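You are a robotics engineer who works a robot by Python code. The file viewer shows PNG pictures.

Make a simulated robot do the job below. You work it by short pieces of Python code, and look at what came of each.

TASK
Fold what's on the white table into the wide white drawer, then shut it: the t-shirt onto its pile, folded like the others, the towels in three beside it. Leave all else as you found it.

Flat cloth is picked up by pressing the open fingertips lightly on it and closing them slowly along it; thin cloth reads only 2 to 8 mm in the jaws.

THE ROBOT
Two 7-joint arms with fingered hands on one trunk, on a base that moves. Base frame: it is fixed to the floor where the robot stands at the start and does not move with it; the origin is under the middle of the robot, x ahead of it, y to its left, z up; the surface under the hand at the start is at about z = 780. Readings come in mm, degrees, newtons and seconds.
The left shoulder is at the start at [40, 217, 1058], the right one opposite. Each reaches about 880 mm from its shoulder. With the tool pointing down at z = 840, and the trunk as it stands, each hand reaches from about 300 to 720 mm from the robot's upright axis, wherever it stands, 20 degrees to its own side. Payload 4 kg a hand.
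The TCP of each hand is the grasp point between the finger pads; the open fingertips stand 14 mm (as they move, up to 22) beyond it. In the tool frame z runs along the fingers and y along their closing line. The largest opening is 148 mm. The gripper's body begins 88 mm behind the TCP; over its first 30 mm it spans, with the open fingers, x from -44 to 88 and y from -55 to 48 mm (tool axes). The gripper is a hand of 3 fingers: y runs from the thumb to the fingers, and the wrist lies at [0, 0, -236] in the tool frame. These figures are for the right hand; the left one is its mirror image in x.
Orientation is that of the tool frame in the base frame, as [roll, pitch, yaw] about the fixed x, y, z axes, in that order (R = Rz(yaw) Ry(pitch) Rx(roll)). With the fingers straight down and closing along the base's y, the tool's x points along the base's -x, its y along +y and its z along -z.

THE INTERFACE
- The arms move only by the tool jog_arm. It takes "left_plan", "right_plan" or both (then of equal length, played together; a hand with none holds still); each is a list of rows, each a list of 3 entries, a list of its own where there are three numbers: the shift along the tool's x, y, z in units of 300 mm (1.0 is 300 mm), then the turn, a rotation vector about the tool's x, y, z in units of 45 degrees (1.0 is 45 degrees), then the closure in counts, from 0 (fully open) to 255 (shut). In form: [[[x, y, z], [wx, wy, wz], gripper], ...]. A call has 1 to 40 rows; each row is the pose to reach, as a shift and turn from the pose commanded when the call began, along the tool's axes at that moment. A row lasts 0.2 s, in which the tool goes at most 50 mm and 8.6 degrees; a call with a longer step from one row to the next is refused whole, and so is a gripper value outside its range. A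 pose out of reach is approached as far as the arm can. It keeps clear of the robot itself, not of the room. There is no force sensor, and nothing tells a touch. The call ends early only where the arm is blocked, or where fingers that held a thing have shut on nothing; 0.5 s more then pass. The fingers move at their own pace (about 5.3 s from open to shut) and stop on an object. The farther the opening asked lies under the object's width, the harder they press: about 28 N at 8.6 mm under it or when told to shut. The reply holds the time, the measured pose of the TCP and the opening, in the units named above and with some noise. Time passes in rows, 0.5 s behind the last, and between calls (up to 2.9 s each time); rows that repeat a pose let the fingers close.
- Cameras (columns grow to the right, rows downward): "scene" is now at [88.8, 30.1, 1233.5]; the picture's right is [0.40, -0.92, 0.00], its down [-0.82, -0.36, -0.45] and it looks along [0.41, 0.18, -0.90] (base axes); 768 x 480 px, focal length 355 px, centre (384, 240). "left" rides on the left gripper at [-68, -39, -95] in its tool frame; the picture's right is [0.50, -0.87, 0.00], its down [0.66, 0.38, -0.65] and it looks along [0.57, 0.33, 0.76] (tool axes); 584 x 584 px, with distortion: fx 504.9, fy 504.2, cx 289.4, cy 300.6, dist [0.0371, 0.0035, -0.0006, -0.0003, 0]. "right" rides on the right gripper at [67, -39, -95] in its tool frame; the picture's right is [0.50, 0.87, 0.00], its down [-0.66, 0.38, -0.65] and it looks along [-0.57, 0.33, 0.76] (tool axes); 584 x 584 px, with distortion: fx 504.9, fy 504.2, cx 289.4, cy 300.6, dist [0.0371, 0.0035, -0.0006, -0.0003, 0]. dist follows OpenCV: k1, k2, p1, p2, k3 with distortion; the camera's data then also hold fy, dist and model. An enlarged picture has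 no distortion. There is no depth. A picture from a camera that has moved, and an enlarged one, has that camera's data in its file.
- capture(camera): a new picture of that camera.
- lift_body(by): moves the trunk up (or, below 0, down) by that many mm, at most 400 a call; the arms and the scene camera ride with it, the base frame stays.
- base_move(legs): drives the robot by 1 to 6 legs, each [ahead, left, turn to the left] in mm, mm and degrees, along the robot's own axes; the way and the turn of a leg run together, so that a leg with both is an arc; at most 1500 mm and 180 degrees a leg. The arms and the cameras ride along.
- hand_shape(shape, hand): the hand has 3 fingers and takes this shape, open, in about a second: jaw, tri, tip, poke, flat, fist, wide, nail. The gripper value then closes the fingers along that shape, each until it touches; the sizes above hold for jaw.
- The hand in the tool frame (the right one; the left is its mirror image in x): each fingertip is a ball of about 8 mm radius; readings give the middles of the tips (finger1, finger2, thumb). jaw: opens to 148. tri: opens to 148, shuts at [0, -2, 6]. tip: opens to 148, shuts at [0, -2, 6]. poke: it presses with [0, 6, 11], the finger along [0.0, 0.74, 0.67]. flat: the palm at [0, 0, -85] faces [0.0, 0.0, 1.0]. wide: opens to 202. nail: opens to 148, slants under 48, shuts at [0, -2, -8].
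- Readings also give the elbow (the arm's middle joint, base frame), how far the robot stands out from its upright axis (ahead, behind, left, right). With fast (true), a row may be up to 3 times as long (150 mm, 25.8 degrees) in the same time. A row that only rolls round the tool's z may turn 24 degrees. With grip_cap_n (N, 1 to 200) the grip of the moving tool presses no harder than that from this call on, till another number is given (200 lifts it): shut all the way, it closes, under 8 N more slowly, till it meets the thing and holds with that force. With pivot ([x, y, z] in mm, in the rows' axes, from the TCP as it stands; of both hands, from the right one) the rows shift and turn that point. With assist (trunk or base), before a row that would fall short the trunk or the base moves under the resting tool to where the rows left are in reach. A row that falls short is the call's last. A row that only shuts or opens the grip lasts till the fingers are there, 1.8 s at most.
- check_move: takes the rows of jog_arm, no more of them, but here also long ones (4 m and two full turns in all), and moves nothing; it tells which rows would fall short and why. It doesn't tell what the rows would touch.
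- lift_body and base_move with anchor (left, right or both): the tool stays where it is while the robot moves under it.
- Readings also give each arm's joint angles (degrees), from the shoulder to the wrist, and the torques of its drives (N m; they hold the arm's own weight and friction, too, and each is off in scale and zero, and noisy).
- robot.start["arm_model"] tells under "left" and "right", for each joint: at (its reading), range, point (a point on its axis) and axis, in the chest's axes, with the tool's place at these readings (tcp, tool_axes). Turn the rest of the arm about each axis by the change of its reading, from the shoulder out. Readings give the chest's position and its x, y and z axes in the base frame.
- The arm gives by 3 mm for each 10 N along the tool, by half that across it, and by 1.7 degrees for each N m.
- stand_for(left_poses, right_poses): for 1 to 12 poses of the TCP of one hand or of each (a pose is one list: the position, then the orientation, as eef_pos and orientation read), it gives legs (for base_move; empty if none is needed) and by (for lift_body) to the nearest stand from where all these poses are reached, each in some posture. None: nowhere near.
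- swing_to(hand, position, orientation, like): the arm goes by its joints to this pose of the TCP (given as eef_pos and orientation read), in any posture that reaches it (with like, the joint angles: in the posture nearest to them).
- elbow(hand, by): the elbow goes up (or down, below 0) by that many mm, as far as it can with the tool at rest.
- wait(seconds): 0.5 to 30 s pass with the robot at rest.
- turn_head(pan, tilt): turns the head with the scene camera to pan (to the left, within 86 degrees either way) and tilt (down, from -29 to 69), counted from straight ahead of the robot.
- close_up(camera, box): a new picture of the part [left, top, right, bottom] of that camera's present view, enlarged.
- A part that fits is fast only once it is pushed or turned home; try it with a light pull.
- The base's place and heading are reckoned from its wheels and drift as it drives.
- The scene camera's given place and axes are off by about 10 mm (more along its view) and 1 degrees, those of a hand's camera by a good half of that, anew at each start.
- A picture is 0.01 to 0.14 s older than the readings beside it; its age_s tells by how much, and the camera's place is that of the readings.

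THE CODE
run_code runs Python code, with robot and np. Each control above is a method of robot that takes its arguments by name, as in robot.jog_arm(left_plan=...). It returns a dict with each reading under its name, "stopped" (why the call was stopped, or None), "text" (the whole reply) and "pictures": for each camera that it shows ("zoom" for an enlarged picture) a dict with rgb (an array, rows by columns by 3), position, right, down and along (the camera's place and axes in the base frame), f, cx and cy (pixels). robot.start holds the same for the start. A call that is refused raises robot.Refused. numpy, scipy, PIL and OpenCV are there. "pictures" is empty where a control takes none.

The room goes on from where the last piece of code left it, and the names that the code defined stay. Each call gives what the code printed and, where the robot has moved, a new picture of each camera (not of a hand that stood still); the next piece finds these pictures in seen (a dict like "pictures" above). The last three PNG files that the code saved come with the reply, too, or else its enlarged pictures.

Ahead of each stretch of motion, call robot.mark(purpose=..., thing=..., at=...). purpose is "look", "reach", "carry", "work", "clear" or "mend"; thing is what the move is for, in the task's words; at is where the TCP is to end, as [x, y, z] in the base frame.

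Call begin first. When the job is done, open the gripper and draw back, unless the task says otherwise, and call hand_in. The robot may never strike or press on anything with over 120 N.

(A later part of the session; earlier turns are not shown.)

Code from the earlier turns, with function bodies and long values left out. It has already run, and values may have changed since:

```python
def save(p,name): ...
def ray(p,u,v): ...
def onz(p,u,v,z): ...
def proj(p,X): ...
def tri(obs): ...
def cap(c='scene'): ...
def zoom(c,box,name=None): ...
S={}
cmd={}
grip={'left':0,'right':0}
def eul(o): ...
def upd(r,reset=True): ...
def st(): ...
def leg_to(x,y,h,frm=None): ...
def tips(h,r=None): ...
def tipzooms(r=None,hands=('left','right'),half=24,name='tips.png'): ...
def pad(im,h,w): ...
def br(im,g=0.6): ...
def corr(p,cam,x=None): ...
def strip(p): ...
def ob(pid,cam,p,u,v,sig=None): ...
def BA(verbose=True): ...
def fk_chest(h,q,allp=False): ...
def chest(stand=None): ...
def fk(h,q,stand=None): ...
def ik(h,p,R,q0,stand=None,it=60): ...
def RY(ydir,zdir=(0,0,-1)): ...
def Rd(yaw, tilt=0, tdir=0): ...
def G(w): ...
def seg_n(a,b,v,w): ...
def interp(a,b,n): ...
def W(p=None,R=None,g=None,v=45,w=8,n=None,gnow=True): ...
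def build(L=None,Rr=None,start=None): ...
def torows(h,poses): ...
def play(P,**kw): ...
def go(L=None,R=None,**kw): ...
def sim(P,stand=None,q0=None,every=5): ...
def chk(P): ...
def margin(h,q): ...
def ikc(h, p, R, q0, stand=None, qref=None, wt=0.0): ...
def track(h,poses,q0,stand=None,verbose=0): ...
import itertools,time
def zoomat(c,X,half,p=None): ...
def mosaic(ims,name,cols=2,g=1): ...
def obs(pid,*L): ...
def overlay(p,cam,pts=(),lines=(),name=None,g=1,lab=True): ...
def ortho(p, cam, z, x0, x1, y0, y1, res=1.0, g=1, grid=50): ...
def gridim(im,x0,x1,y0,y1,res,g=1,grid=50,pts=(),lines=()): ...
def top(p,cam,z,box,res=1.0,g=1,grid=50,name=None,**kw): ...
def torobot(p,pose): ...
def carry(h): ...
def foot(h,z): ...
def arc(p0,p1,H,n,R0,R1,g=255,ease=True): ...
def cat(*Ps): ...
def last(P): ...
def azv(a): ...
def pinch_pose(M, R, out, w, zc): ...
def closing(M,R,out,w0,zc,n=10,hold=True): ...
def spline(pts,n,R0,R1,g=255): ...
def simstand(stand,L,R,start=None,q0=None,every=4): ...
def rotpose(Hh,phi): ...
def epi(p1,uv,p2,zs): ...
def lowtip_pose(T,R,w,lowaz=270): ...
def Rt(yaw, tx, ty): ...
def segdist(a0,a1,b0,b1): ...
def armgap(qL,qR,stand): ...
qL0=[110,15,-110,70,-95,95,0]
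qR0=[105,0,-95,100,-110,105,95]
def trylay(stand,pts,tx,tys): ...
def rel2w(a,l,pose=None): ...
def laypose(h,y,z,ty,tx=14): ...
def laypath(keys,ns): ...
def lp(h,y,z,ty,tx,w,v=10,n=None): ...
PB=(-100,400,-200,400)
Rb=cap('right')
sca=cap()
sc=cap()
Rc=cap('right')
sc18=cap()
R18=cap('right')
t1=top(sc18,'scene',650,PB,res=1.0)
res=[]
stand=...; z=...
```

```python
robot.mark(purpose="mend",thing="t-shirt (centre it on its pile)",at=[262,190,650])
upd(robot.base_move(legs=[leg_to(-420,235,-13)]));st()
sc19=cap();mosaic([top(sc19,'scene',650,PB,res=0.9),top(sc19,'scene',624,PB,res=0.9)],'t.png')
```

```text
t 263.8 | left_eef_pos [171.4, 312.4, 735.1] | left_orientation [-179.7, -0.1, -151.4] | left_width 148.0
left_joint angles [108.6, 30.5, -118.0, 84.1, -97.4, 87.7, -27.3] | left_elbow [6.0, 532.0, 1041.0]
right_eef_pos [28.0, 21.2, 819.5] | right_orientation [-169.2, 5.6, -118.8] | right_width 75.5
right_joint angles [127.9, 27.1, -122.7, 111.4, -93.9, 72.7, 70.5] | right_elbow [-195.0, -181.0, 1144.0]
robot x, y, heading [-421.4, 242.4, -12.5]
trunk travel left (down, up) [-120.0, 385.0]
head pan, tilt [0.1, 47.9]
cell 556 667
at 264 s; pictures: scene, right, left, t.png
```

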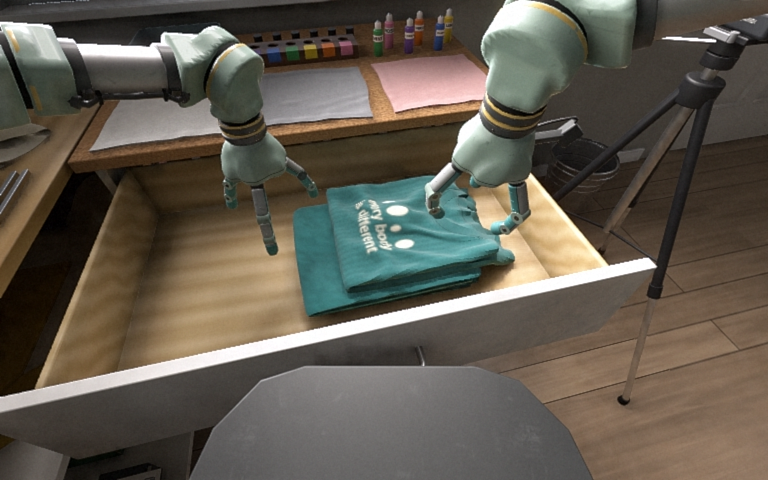

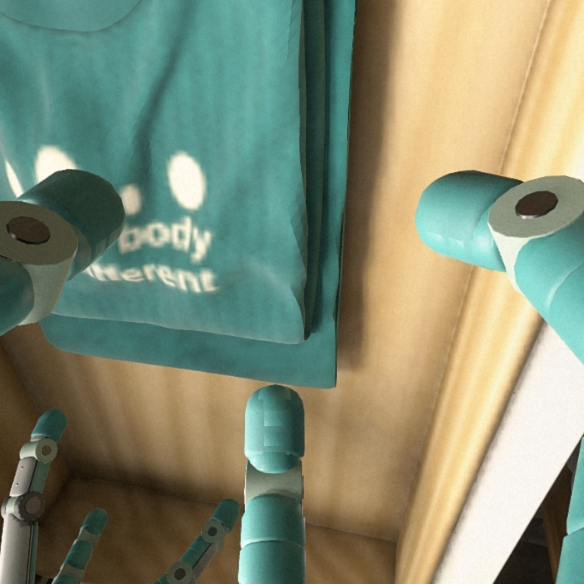

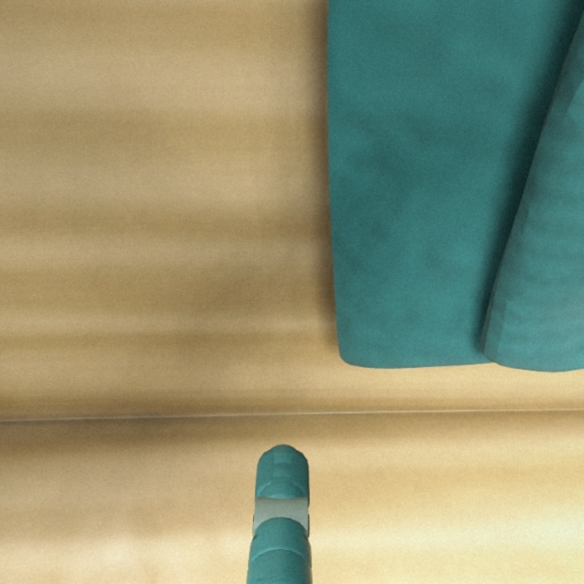

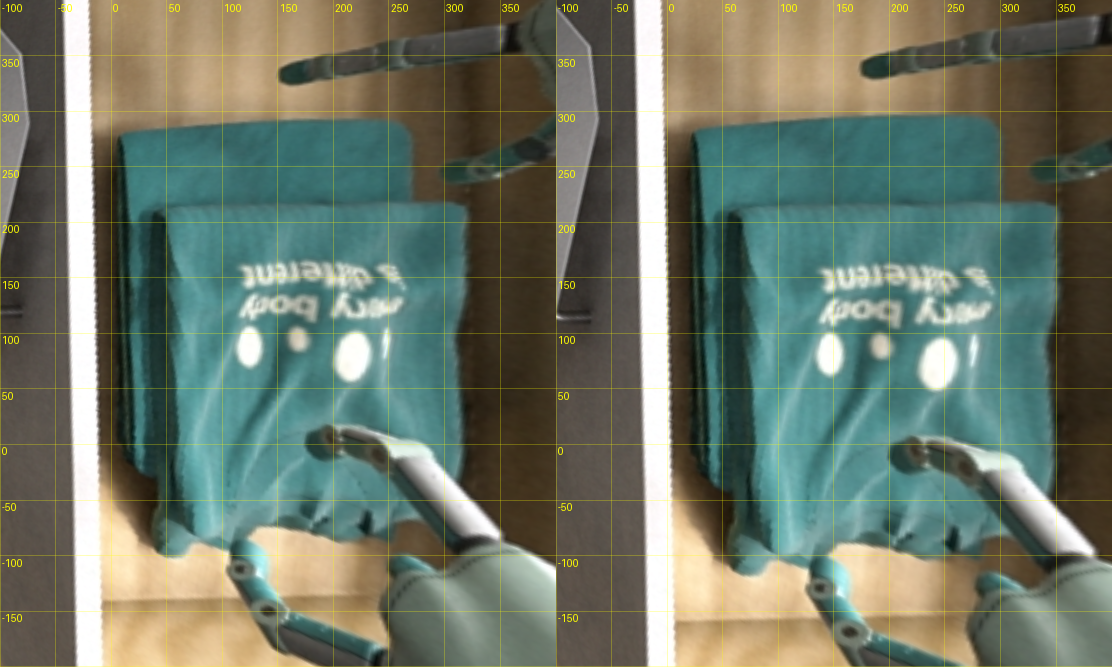

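```python
RL=Rt(152,4,-5);RR=Rt(152,0,3);pL=np.array([258,190,646.]);pR=np.array([80,187,648.])
P=build([W(pL+[0,10,70],RL,g=G(50),v=30,n=17),W(pL+[0,0,16],v=16),W(pL,v=6)],[W(pR+[0,-10,80],RR,g=G(50),v=30),W(pR+[0,0,16],v=16),W(pR,v=6)])
r=chk(P)
if 'every row' in r['text']:
    play(P);print(tips('left'),tips('right'));Lb=cap('left');Rb=cap('right')
    if max(S['left_width'],S['right_width'])<58:
        go([W(g=255,n=10,gnow=False),W(n=4)],[W(g=255,n=10,gnow=False),W(n=4)],grip_cap_n=12);print(S['left_fingertips'],S['right_fingertips'])
    mosaic([Lb,Rb],'m.png')
```

```text
every row is in reach
left fingertips at the last pose, as now bent (base frame): [[256.0, 271.0, 633.0], [189.0, 146.0, 639.0], [331.0, 151.0, 649.0]]
right fingertips at the last pose, as now bent (base frame): [[41.0, 162.0, 640.0], [79.0, 232.0, 644.0], [121.0, 165.0, 641.0]]
left: at [258.2 188.7 650.4] err [ 0.2 -1.3  4.4] 0.2deg width 51.1 q [91.0, 7.0, -113.0, 41.0, -94.0, 82.0, -8.0]
right: at [ 80.6 186.3 651.5] err [ 0.6 -0.7  3.5] 0.6deg width 49.6 q [102.0, -1.0, -121.0, 80.0, -90.0, 71.0, 69.0]
[[257.4 220.3 642.1]
 [231.5 171.6 645.2]
 [287.4 172.7 648.1]] [[ 52.4 169.8 644.8]
 [ 80.2 219.3 646.3]
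 [109.7 170.5 644.9]]
left: at [257.9 188.2 649.1] err [-0.1 -1.8  3.1] 0.2deg width 19.2 q [91.0, 7.0, -113.0, 41.0, -95.0, 82.0, -8.0]
right: at [ 82.5 185.8 651. ] err [ 2.5 -1.2  3. ] 0.7deg width 20.7 q [102.0, -1.0, -121.0, 80.0, -90.0, 71.0, 68.0]
[[-11.0, 7.5, 2.7], [11.1, 7.4, 2.9], [0.3, -11.0, 2.9]] [[10.2, 5.3, 2.2], [-10.8, 4.5, 2.2], [0.2, -16.2, 4.2]]
cell 584 584
at 273 s; pictures: scene, right, left, m.png
```

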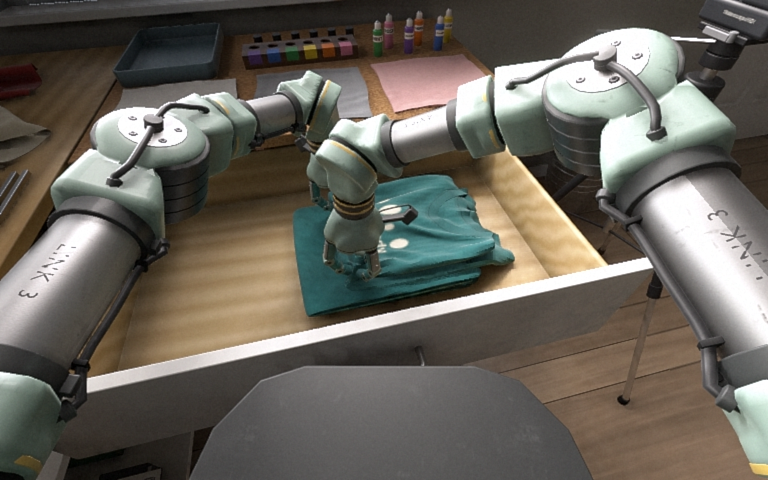

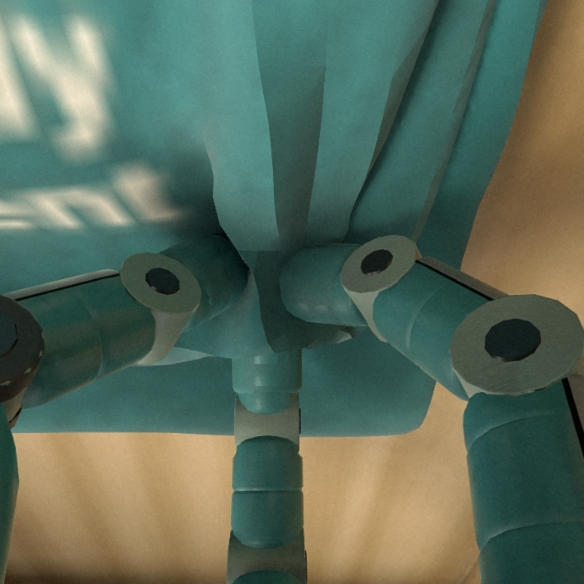

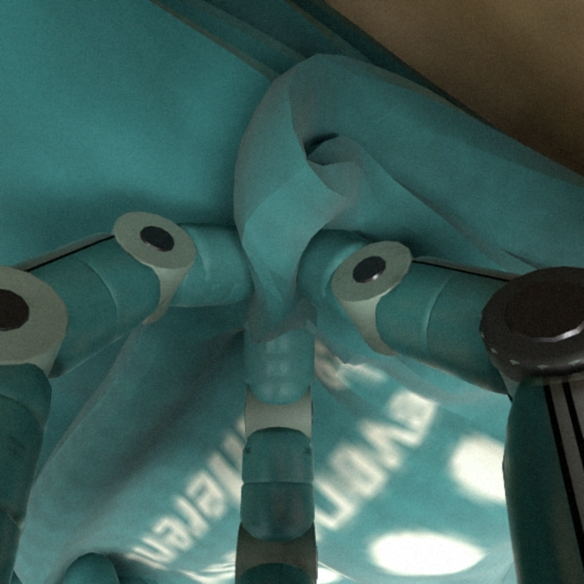

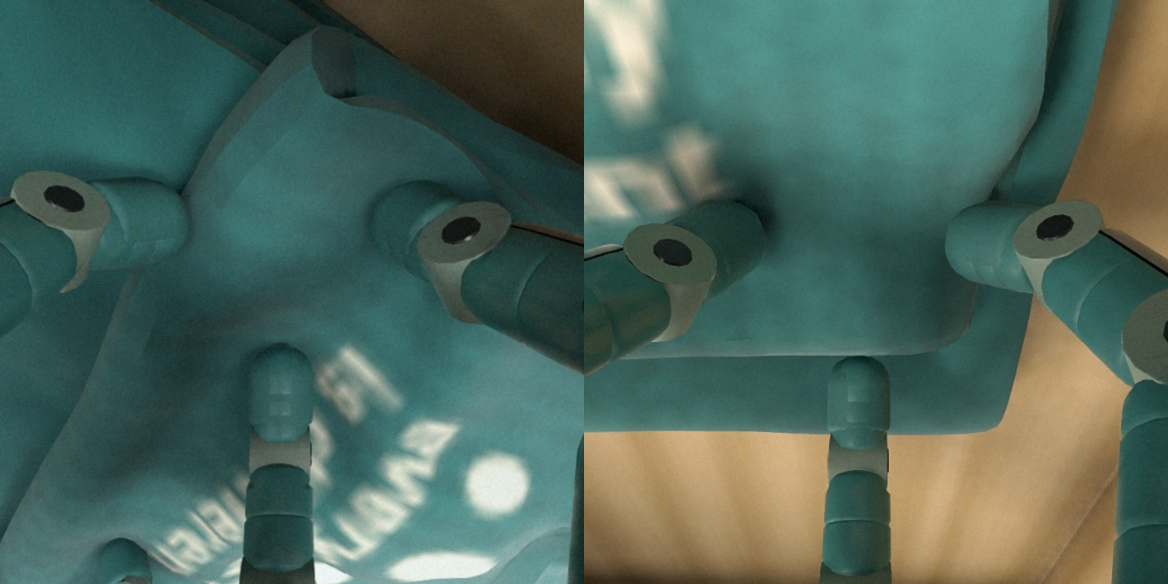

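```python
P=build([W([255,198,668],v=7),W([247,240,688],v=12),W([241,295,688],Rt(152,6,0),v=12)],[W([80,195,668],v=7),W([73,235,688],v=12),W([68,288,688],Rt(152,2,6),v=12)])
r=chk(P)
if 'every row' in r['text']:
    play(P);sc=cap();mosaic([top(sc,'scene',635,PB,res=0.9),zoom('scene',[270,160,550,335])],'t.png')
```

```text
every row is in reach
left fingertips at the last pose, as now bent (base frame): [[240.0, 308.0, 686.0], [230.0, 288.0, 684.0], [251.0, 289.0, 687.0]]
right fingertips at the last pose, as now bent (base frame): [[59.0, 281.0, 685.0], [70.0, 299.0, 686.0], [82.0, 280.0, 683.0]]
left: at [240.8 294.3 688.1] err [-0.2 -0.7  0.1] 0.3deg width 17.4 q [100.0, 24.0, -117.0, 68.0, -100.0, 82.0, 2.0]
right: at [ 68.6 287.2 687.8] err [ 0.6 -0.8 -0.2] 0.3deg width 16.3 q [104.0, -10.0, -115.0, 76.0, -88.0, 72.0, 75.0]
cell 768 667
at 279 s; pictures: scene, right, left, t.png
```

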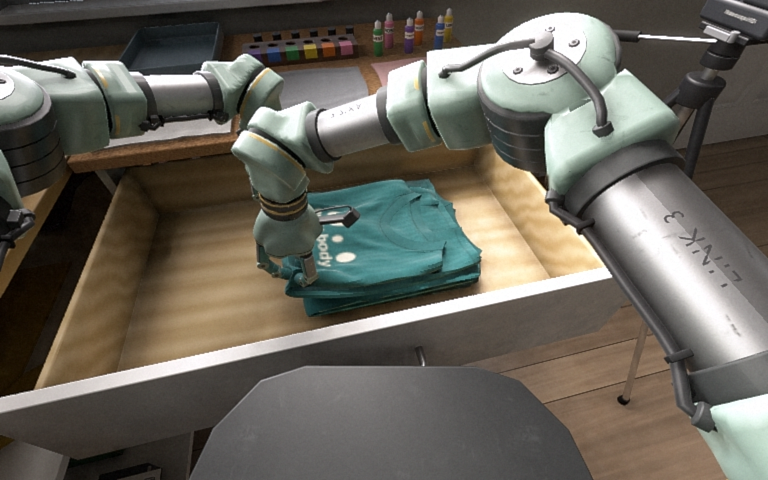

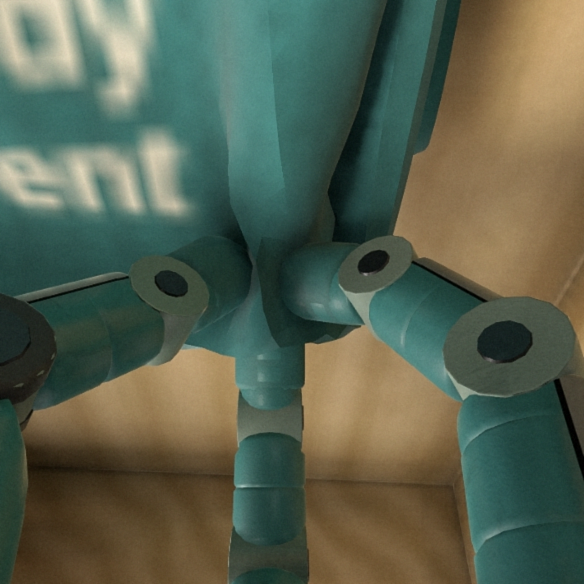

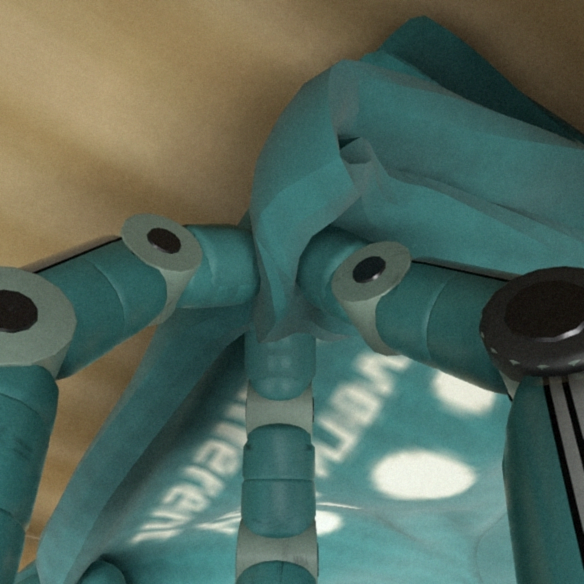

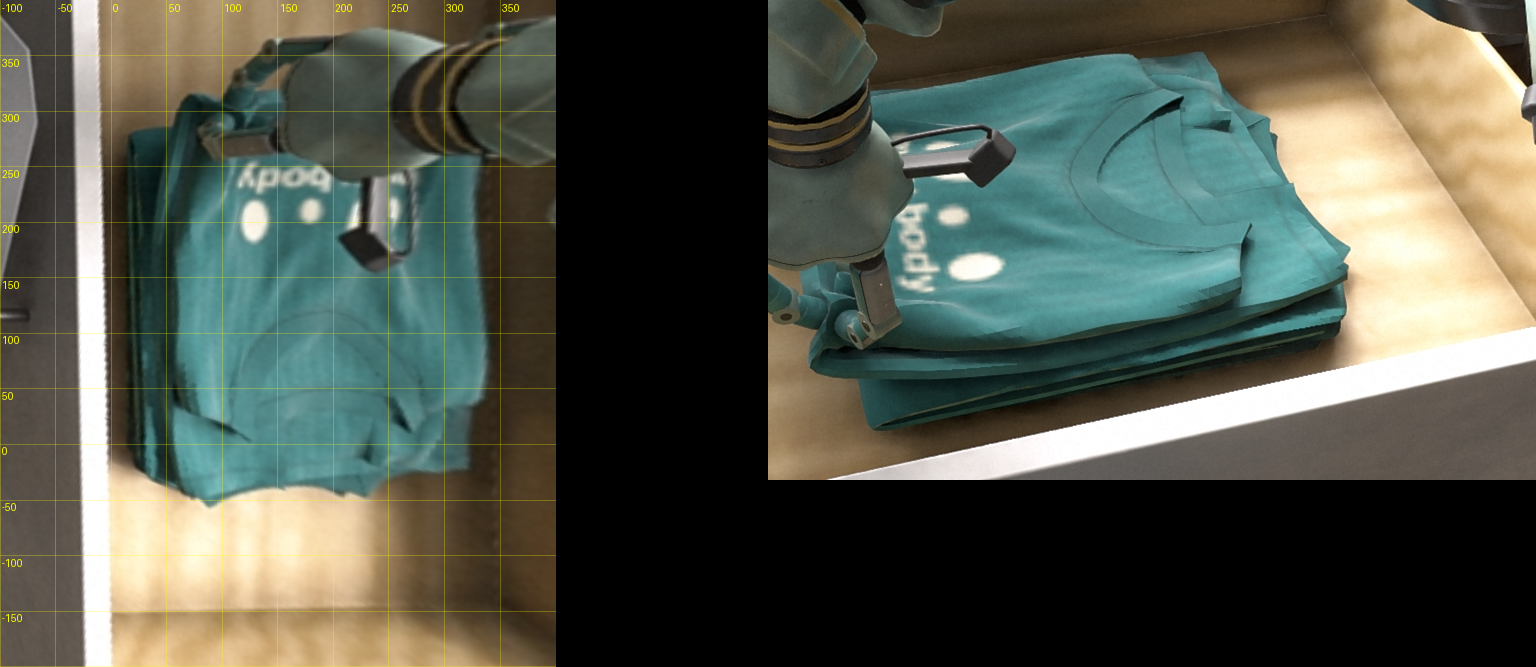

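```python
go([W([241,297,660],v=10),W([241,297,662],g=G(60),n=13),W([241,305,700],v=14),W([200,400,800],Rd(152),v=35)],
   [W([68,290,660],v=10),W([68,290,662],g=G(60),n=13),W([68,296,700],v=14),W([120,120,770],Rd(200),g=0,v=35)],grip_cap_n=200)
sc20=cap();mosaic([top(sc20,'scene',655,PB,res=0.9),zoom('scene',[250,150,530,335])],'t.png')
```

```text
left: at [199.8 399.3 800.2] err [-0.2 -0.7  0.2] 0.2deg width 59.2 q [116.0, 37.0, -121.0, 78.0, -97.0, 97.0, -12.0]
right: at [120.6 119.6 770.2] err [ 0.6 -0.4  0.2] 0.3deg width 147.6 q [112.0, 4.0, -118.0, 72.0, -86.0, 87.0, -0.0]
cell 768 667
at 286 s; pictures: scene, right, left, t.png
```

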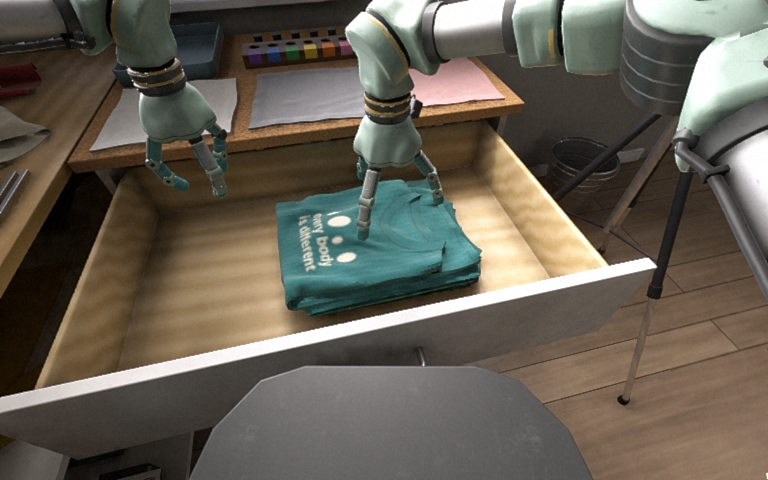

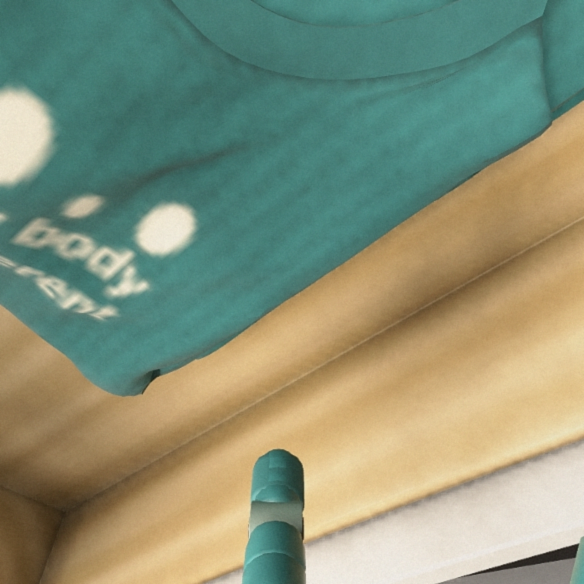

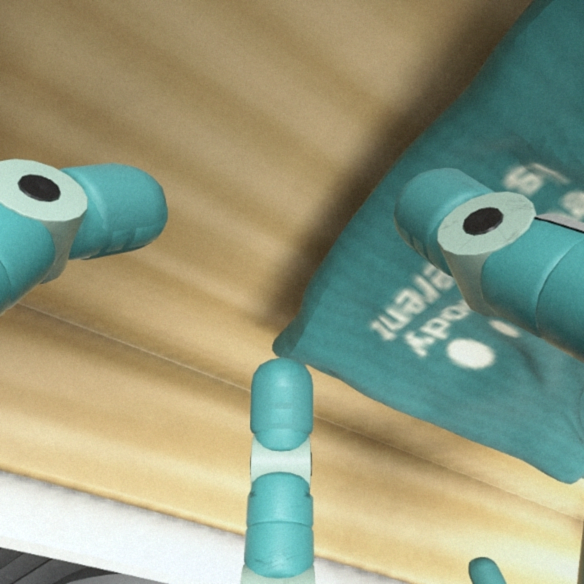

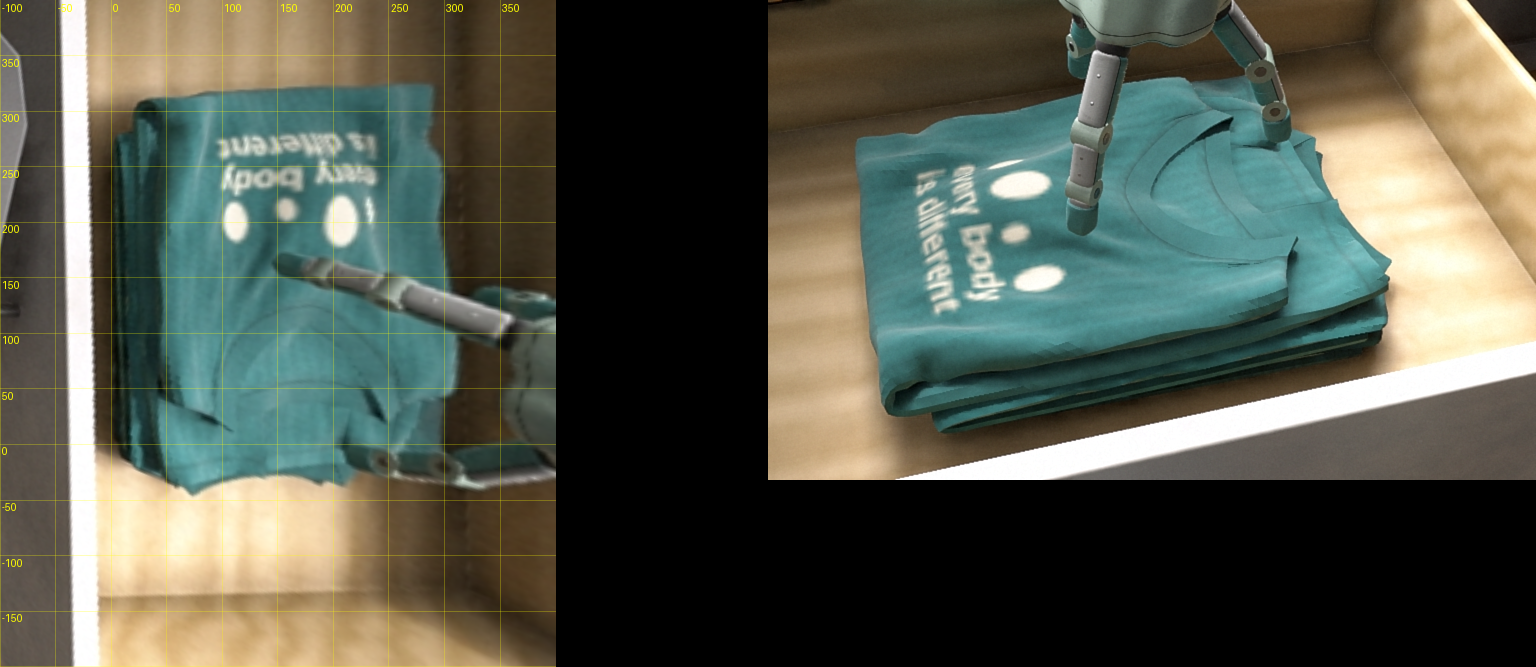

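```python
robot.mark(purpose="work",thing="t-shirt (smooth the top half into line with the pile)",at=[172,52,632])
upd(robot.hand_shape(shape='wide',hand='right'));grip['right']=0
Rw=Rd(152);z=634
P=build(None,[W([174,122,690],Rw,v=30),W([174,122,650],v=16),W([174,122,z],v=6)])
r=chk(P)
if 'every row' in r['text']:
    play(P)
    while S['right_eef_pos'][2]-z<1.8 and z>624:
        z-=3;go(None,[W([174,122,z],v=5)])
    print(z,tips('right'))
    go(None,[W([174,112,z],v=5),W([173,52,z-2],v=9)])
    sc=cap();mosaic([top(sc,'scene',650,PB,res=0.9),zoom('scene',[250,150,550,335])],'t.png')
```

```text
every row is in reach
right fingertips at the last pose, as now bent (base frame): [[80.0, 64.0, 644.0], [169.0, 231.0, 645.0], [269.0, 71.0, 646.0]]
right: at [174.1 122.6 635. ] err [0.1 0.6 1. ] 0.5deg width 200.5 q [94.0, -5.0, -122.0, 46.0, -86.0, 82.0, 38.0]
right: at [174.2 123.2 633.2] err [0.2 1.2 2.2] 0.6deg width 202.0 q [94.0, -5.0, -122.0, 46.0, -86.0, 82.0, 38.0]
631 [[ 79.3  63.9 646.2]
 [171.5 233.2 646.3]
 [270.8  70.8 647.3]]
right: at [172.4  56.1 631.5] err [-0.6  4.1  2.5] 1.1deg width 201.3 q [94.0, 3.0, -123.0, 51.0, -87.0, 80.0, 34.0]
cell 768 667
at 293 s; pictures: scene, right, t.png
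```

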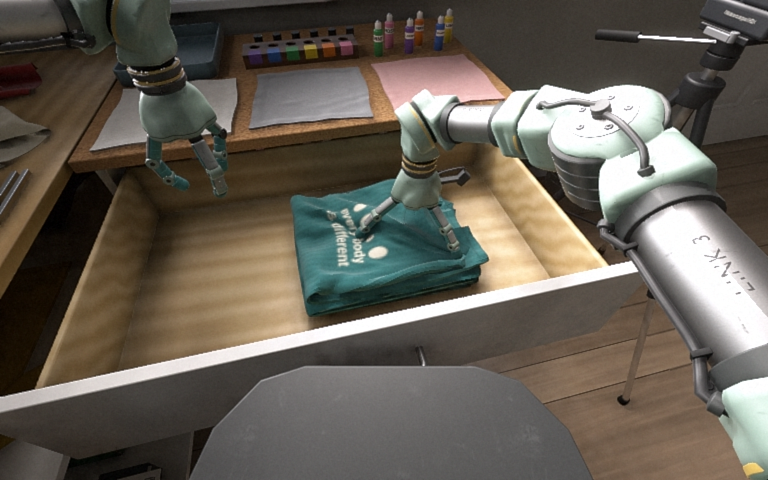

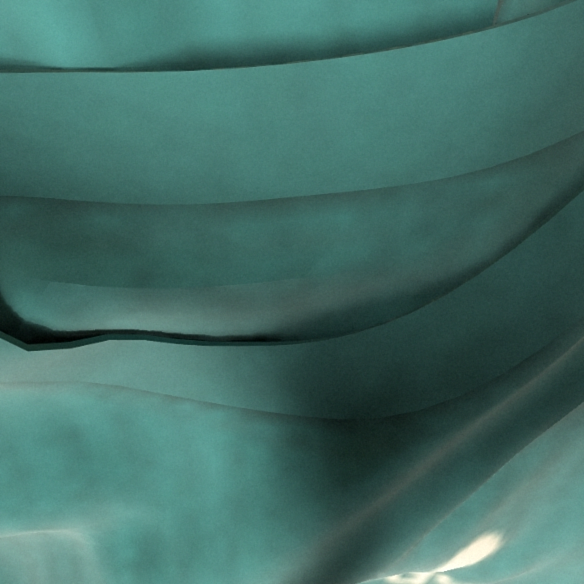

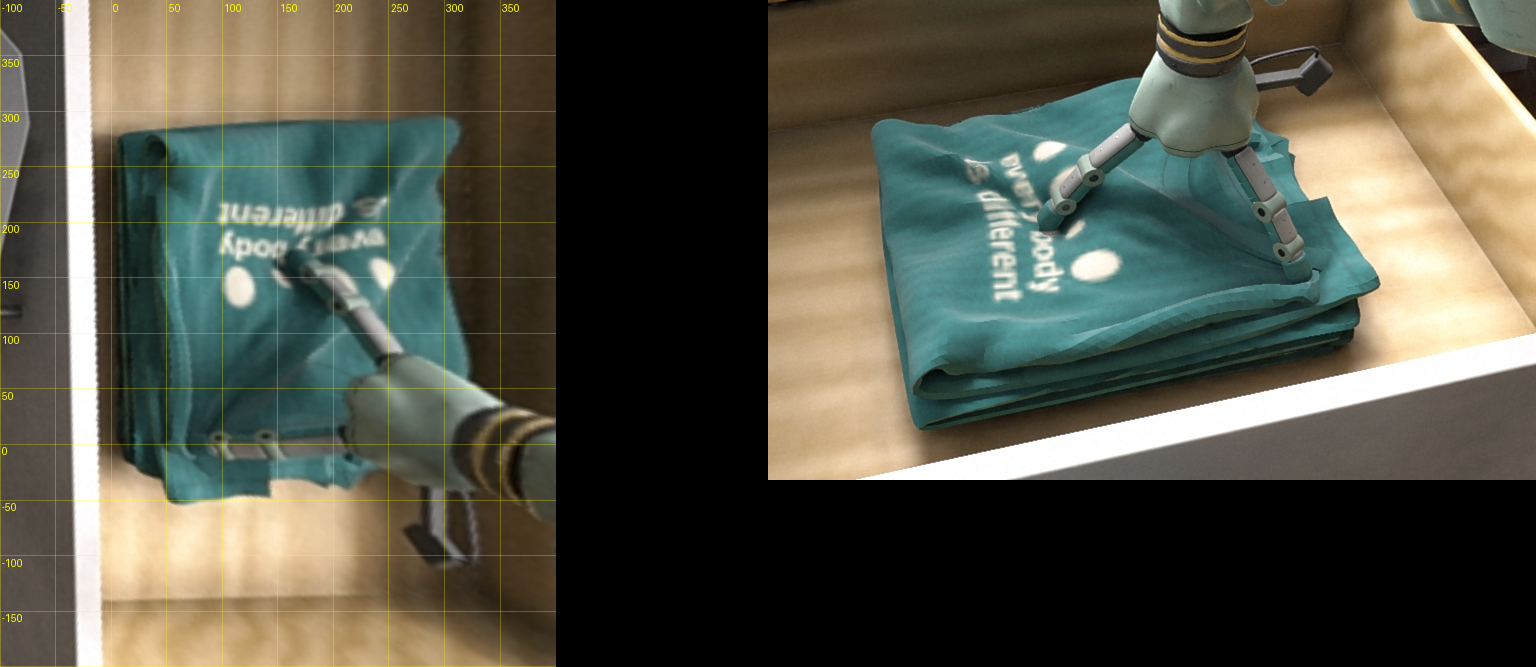

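```python
robot.mark(purpose="clear",thing="t-shirt (on its pile)",at=[-20,-130,830])
go(None,[W([173,54,660],v=10),W([150,30,760],v=28),W([0,-130,840],Rd(180),v=42)])
upd(robot.hand_shape(shape='jaw',hand='right'));grip['right']=0
sc21=cap();z21=zoom('scene',[270,160,520,330]);mosaic([top(sc21,'scene',655,PB,res=0.9),z21],'t.png')
```

```text
right: at [  -1.  -131.3  838.6] err [-1.  -1.3 -1.4] 0.3deg width 200.9 q [129.0, 42.0, -127.0, 98.0, -91.0, 94.0, 3.0]
cell 768 667
at 298 s; pictures: scene, right, t.png
```

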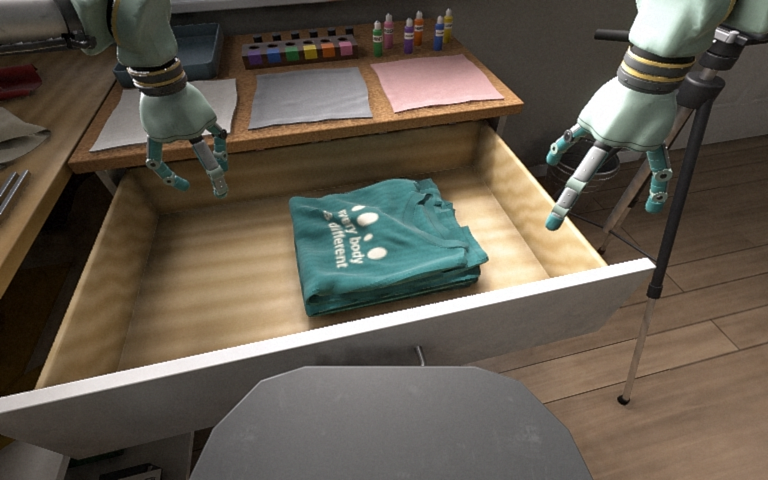

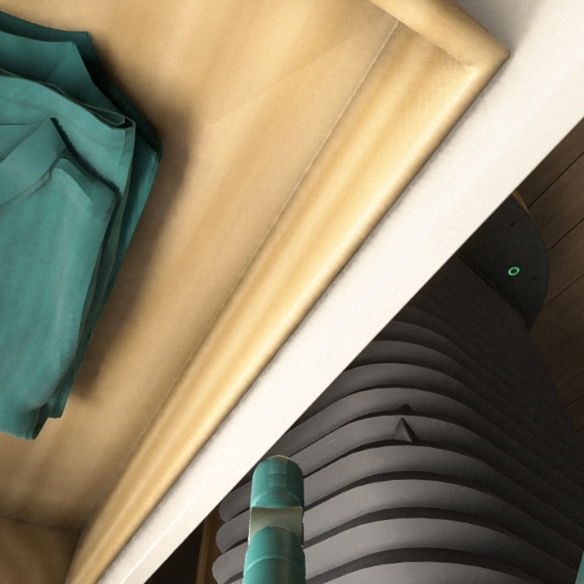

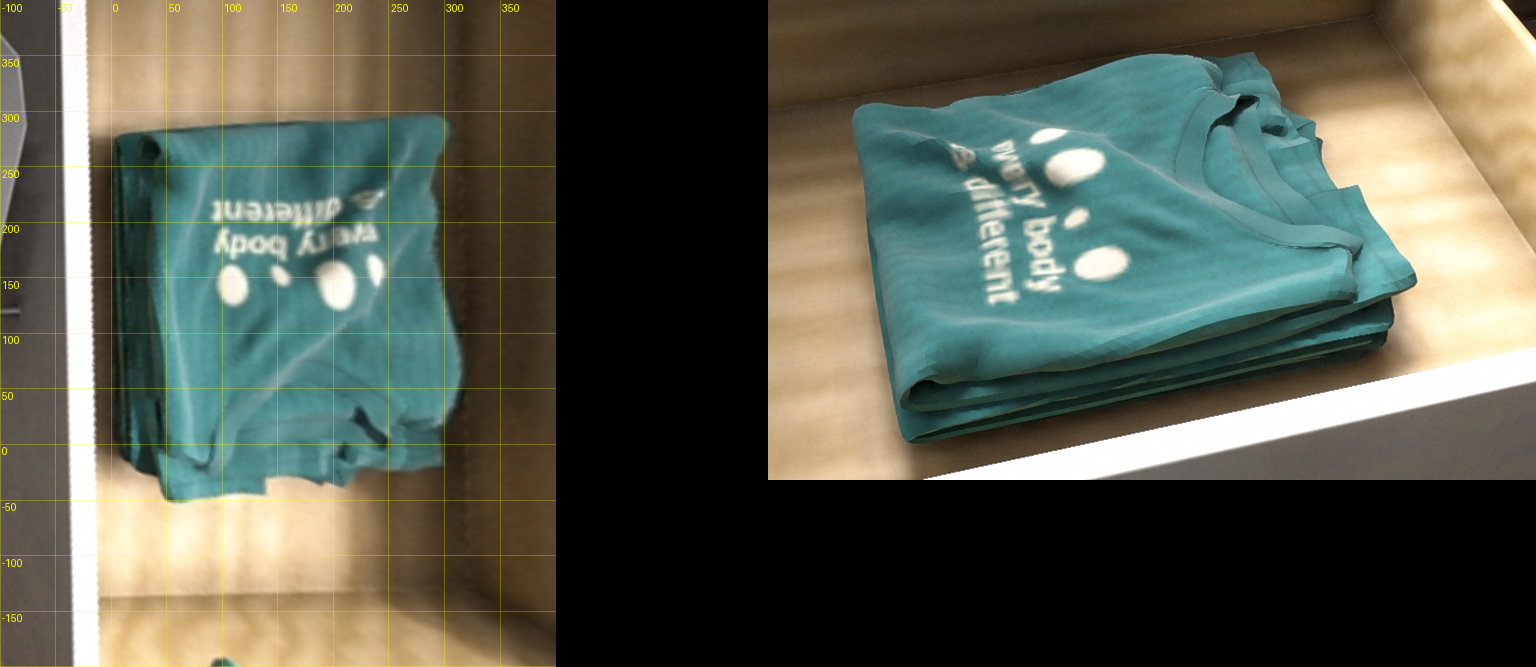

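```python
Rp=Rt(180,24,0);T0=np.array([268,55,642.]);zt=Rp.as_matrix()[:,2]
p0=T0+[0,0,3]-6*zt
P=build(None,[W([120,0,790],Rp,g=255,v=25,n=14),W(p0+[-15,0,60],v=16),W(p0+[0,0,14],v=10),W(p0,v=5)])
r=chk(P)
if 'every row' in r['text']:
    robot.mark(purpose="work",thing="t-shirt (smooth the far shoulder)",at=(p0+[0,-46,0]).tolist())
    play(P);dz=0
    while S['right_eef_pos'][2]-cmd['right'][0][2]<3.0 and dz<9:
        dz+=3;go(None,[W(p0-[0,0,dz],v=5)])
    print(tips('right'));Rb=cap('right')
    go(None,[W(p0+[0,-48,-dz-1],v=7)]);Rc=cap('right')
    sc=cap();mosaic([Rb,Rc,zoom('scene',[270,140,520,330])],'t.png')
```

```text
every row is in reach
right fingertips at the last pose, as now bent (base frame): [[230.0, -16.0, 628.0], [230.0, 127.0, 628.0], [343.0, 55.0, 679.0]]
right: at [266.8  56.  654.2] err [1.2 1.  3.7] 0.2deg width 0.0 q [92.0, 4.0, -115.0, 52.0, -106.0, 61.0, 23.0]
[[266.9  50.4 647.7]
 [267.3  59.7 646.5]
 [273.9  55.3 651.6]]
right: at [266.7   9.8 652.1] err [1.1 2.8 2.6] 0.1deg width 0.0 q [92.0, 9.0, -114.0, 53.0, -104.0, 60.0, 19.0]
cell 768 584
at 307 s; pictures: scene, right, t.png
```

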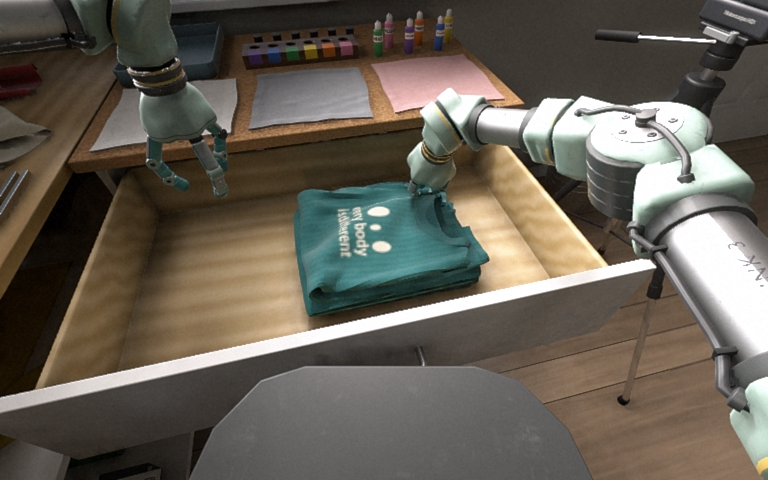

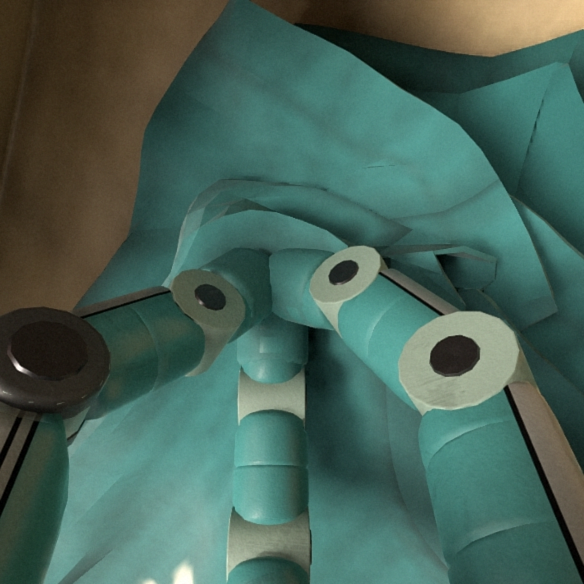

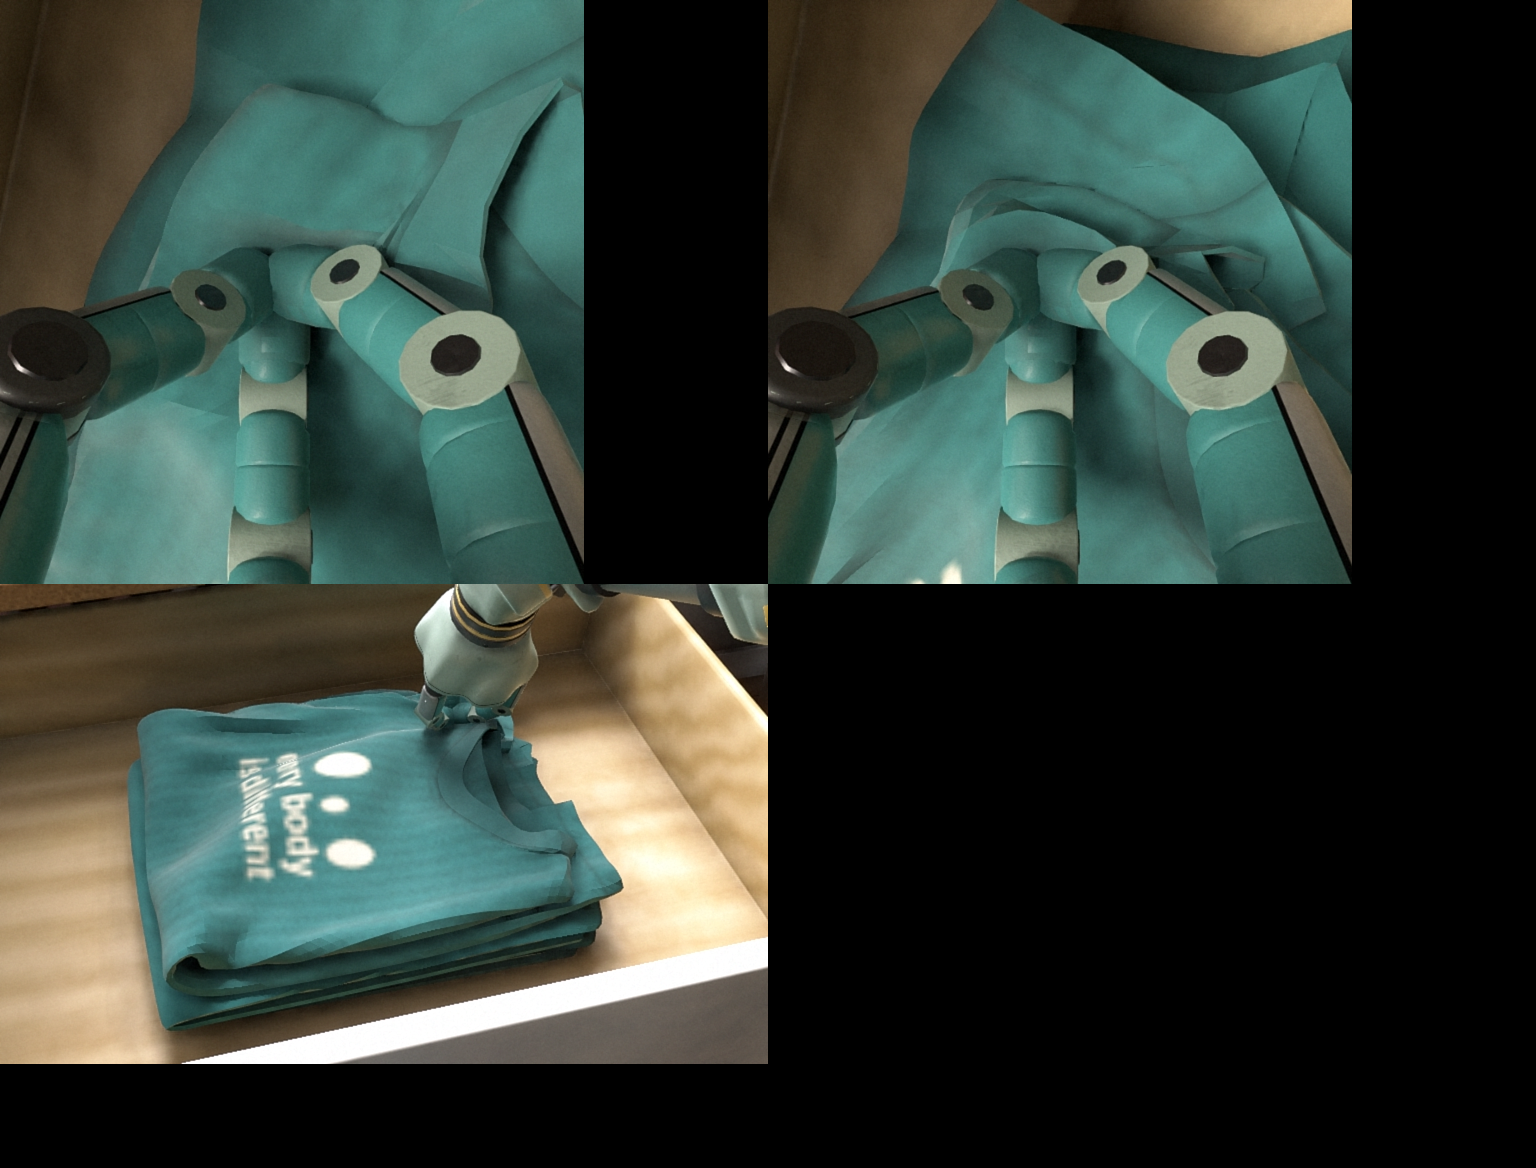

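```python
robot.mark(purpose="clear",thing="t-shirt (on its pile)",at=[130,-70,800])
go(None,[W(cmd['right'][0]+[-8,0,30],v=10),W([170,-40,780],Rt(170,10,0),g=G(70),v=28)])
sc21=cap();z21=zoom('scene',[270,160,520,330]);mosaic([top(sc21,'scene',655,PB,res=0.9),z21,zoom('scene',[380,160,500,260])],'t.png')
```

```text
right: at [170.6 -39.1 781.1] err [0.6 0.9 1.1] 0.3deg width 69.9 q [110.0, 20.0, -117.0, 70.0, -94.0, 83.0, 18.0]
cell 768 667
at 309 s; pictures: scene, right, t.png
```

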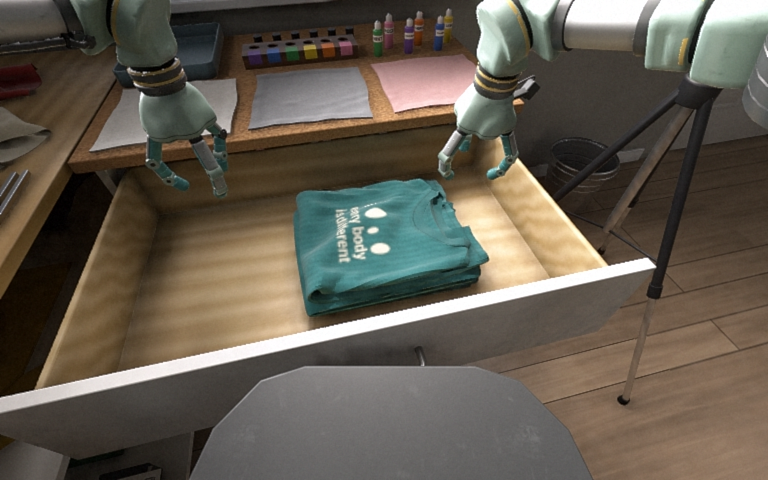

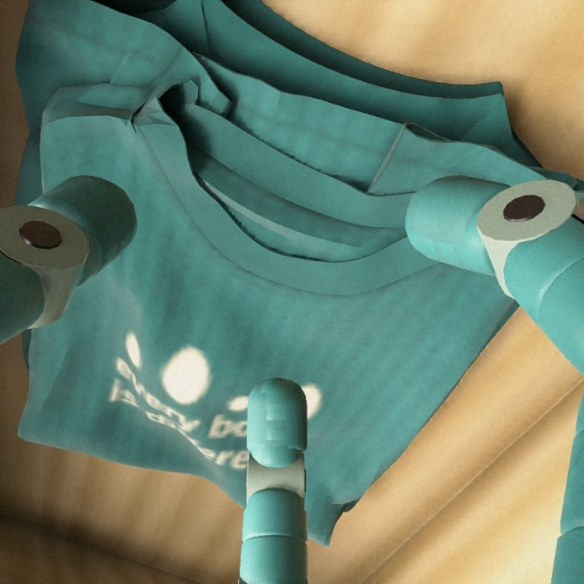

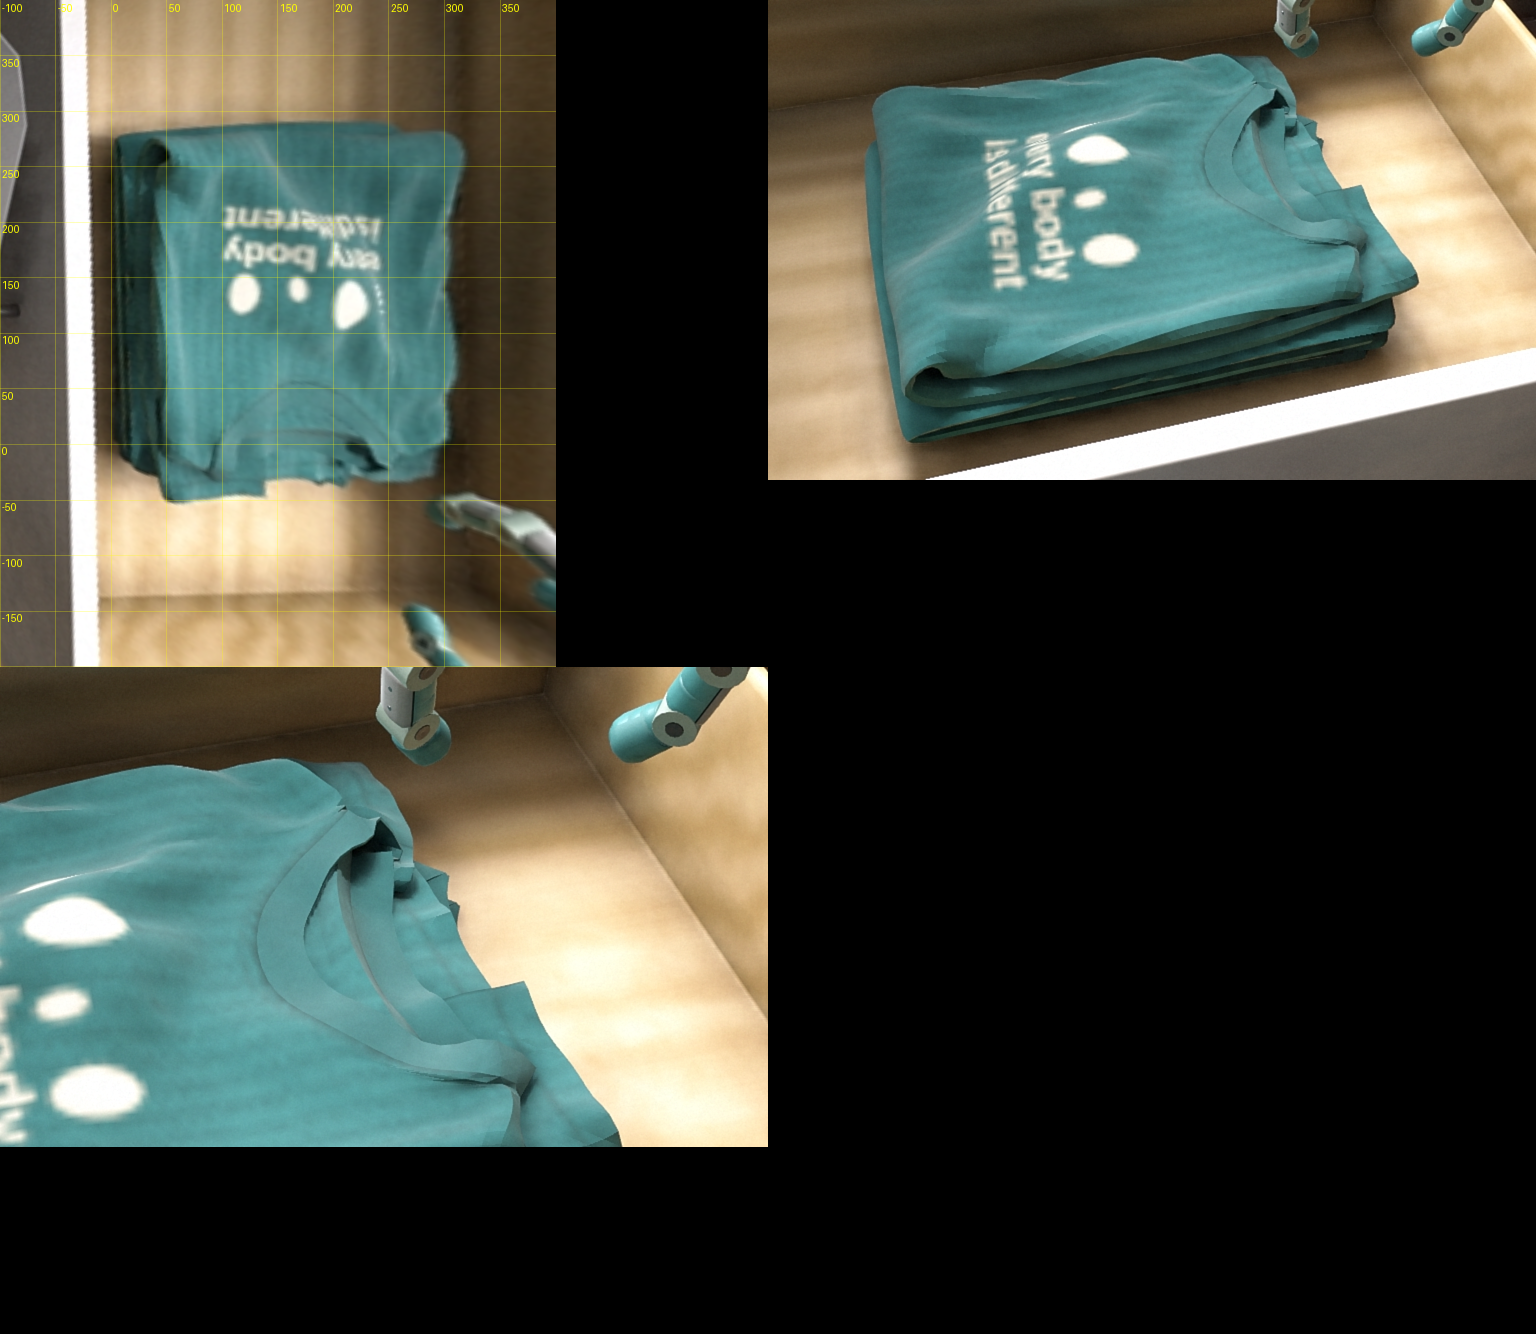

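```python
x,y,hd=S['robot x, y, heading']
robot.mark(purpose="reach",thing="towels on the white table",at=[-330,650,1000])
go([W([*rel2w(420,350),850],Rd(hd+150),v=40)],[W([*rel2w(420,-350),850],Rd(hd+200),g=G(60),v=40)])
upd(robot.lift_body(by=230))
upd(robot.base_move(legs=[leg_to(-560,200,90)]));st()
sc22=cap()
TT=(-650,-150,480,1330)
top(sc22,'scene',790,TT,res=0.85,g=0.7,name='t.png');
```

```text
left: at [ 64.1 494.7 849.7] err [-0.3  1.6 -0.3] 0.3deg width 59.2 q [136.0, 60.0, -126.0, 110.0, -102.0, 108.0, -22.0]
right: at [ -87.3 -189.7  850.4] err [-0.2  0.6  0.4] 0.2deg width 60.3 q [136.0, 59.0, -126.0, 110.0, -102.0, 106.0, -10.0]
t 320.5 | left_eef_pos [-898.1, 635.8, 1078.8] | left_orientation [179.8, -0.2, -32.5] | left_width 59.2
left_joint angles [135.9, 60.3, -125.4, 109.8, -102.6, 107.7, -21.8] | left_elbow [-1076.0, 416.0, 1312.0]
right_eef_pos [-198.4, 603.9, 1079.1] | right_orientation [-179.8, 0.1, 17.4] | right_width 60.3
right_joint angles [136.1, 59.1, -125.7, 110.3, -101.4, 106.0, -10.2] | right_elbow [-38.0, 369.0, 1316.0]
robot x, y, heading [-563.0, 200.7, 87.3]
trunk travel left (down, up) [-349.0, 156.0]
head pan, tilt [0.1, 47.9]
at 321 s; pictures: scene, right, left, t.png
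```

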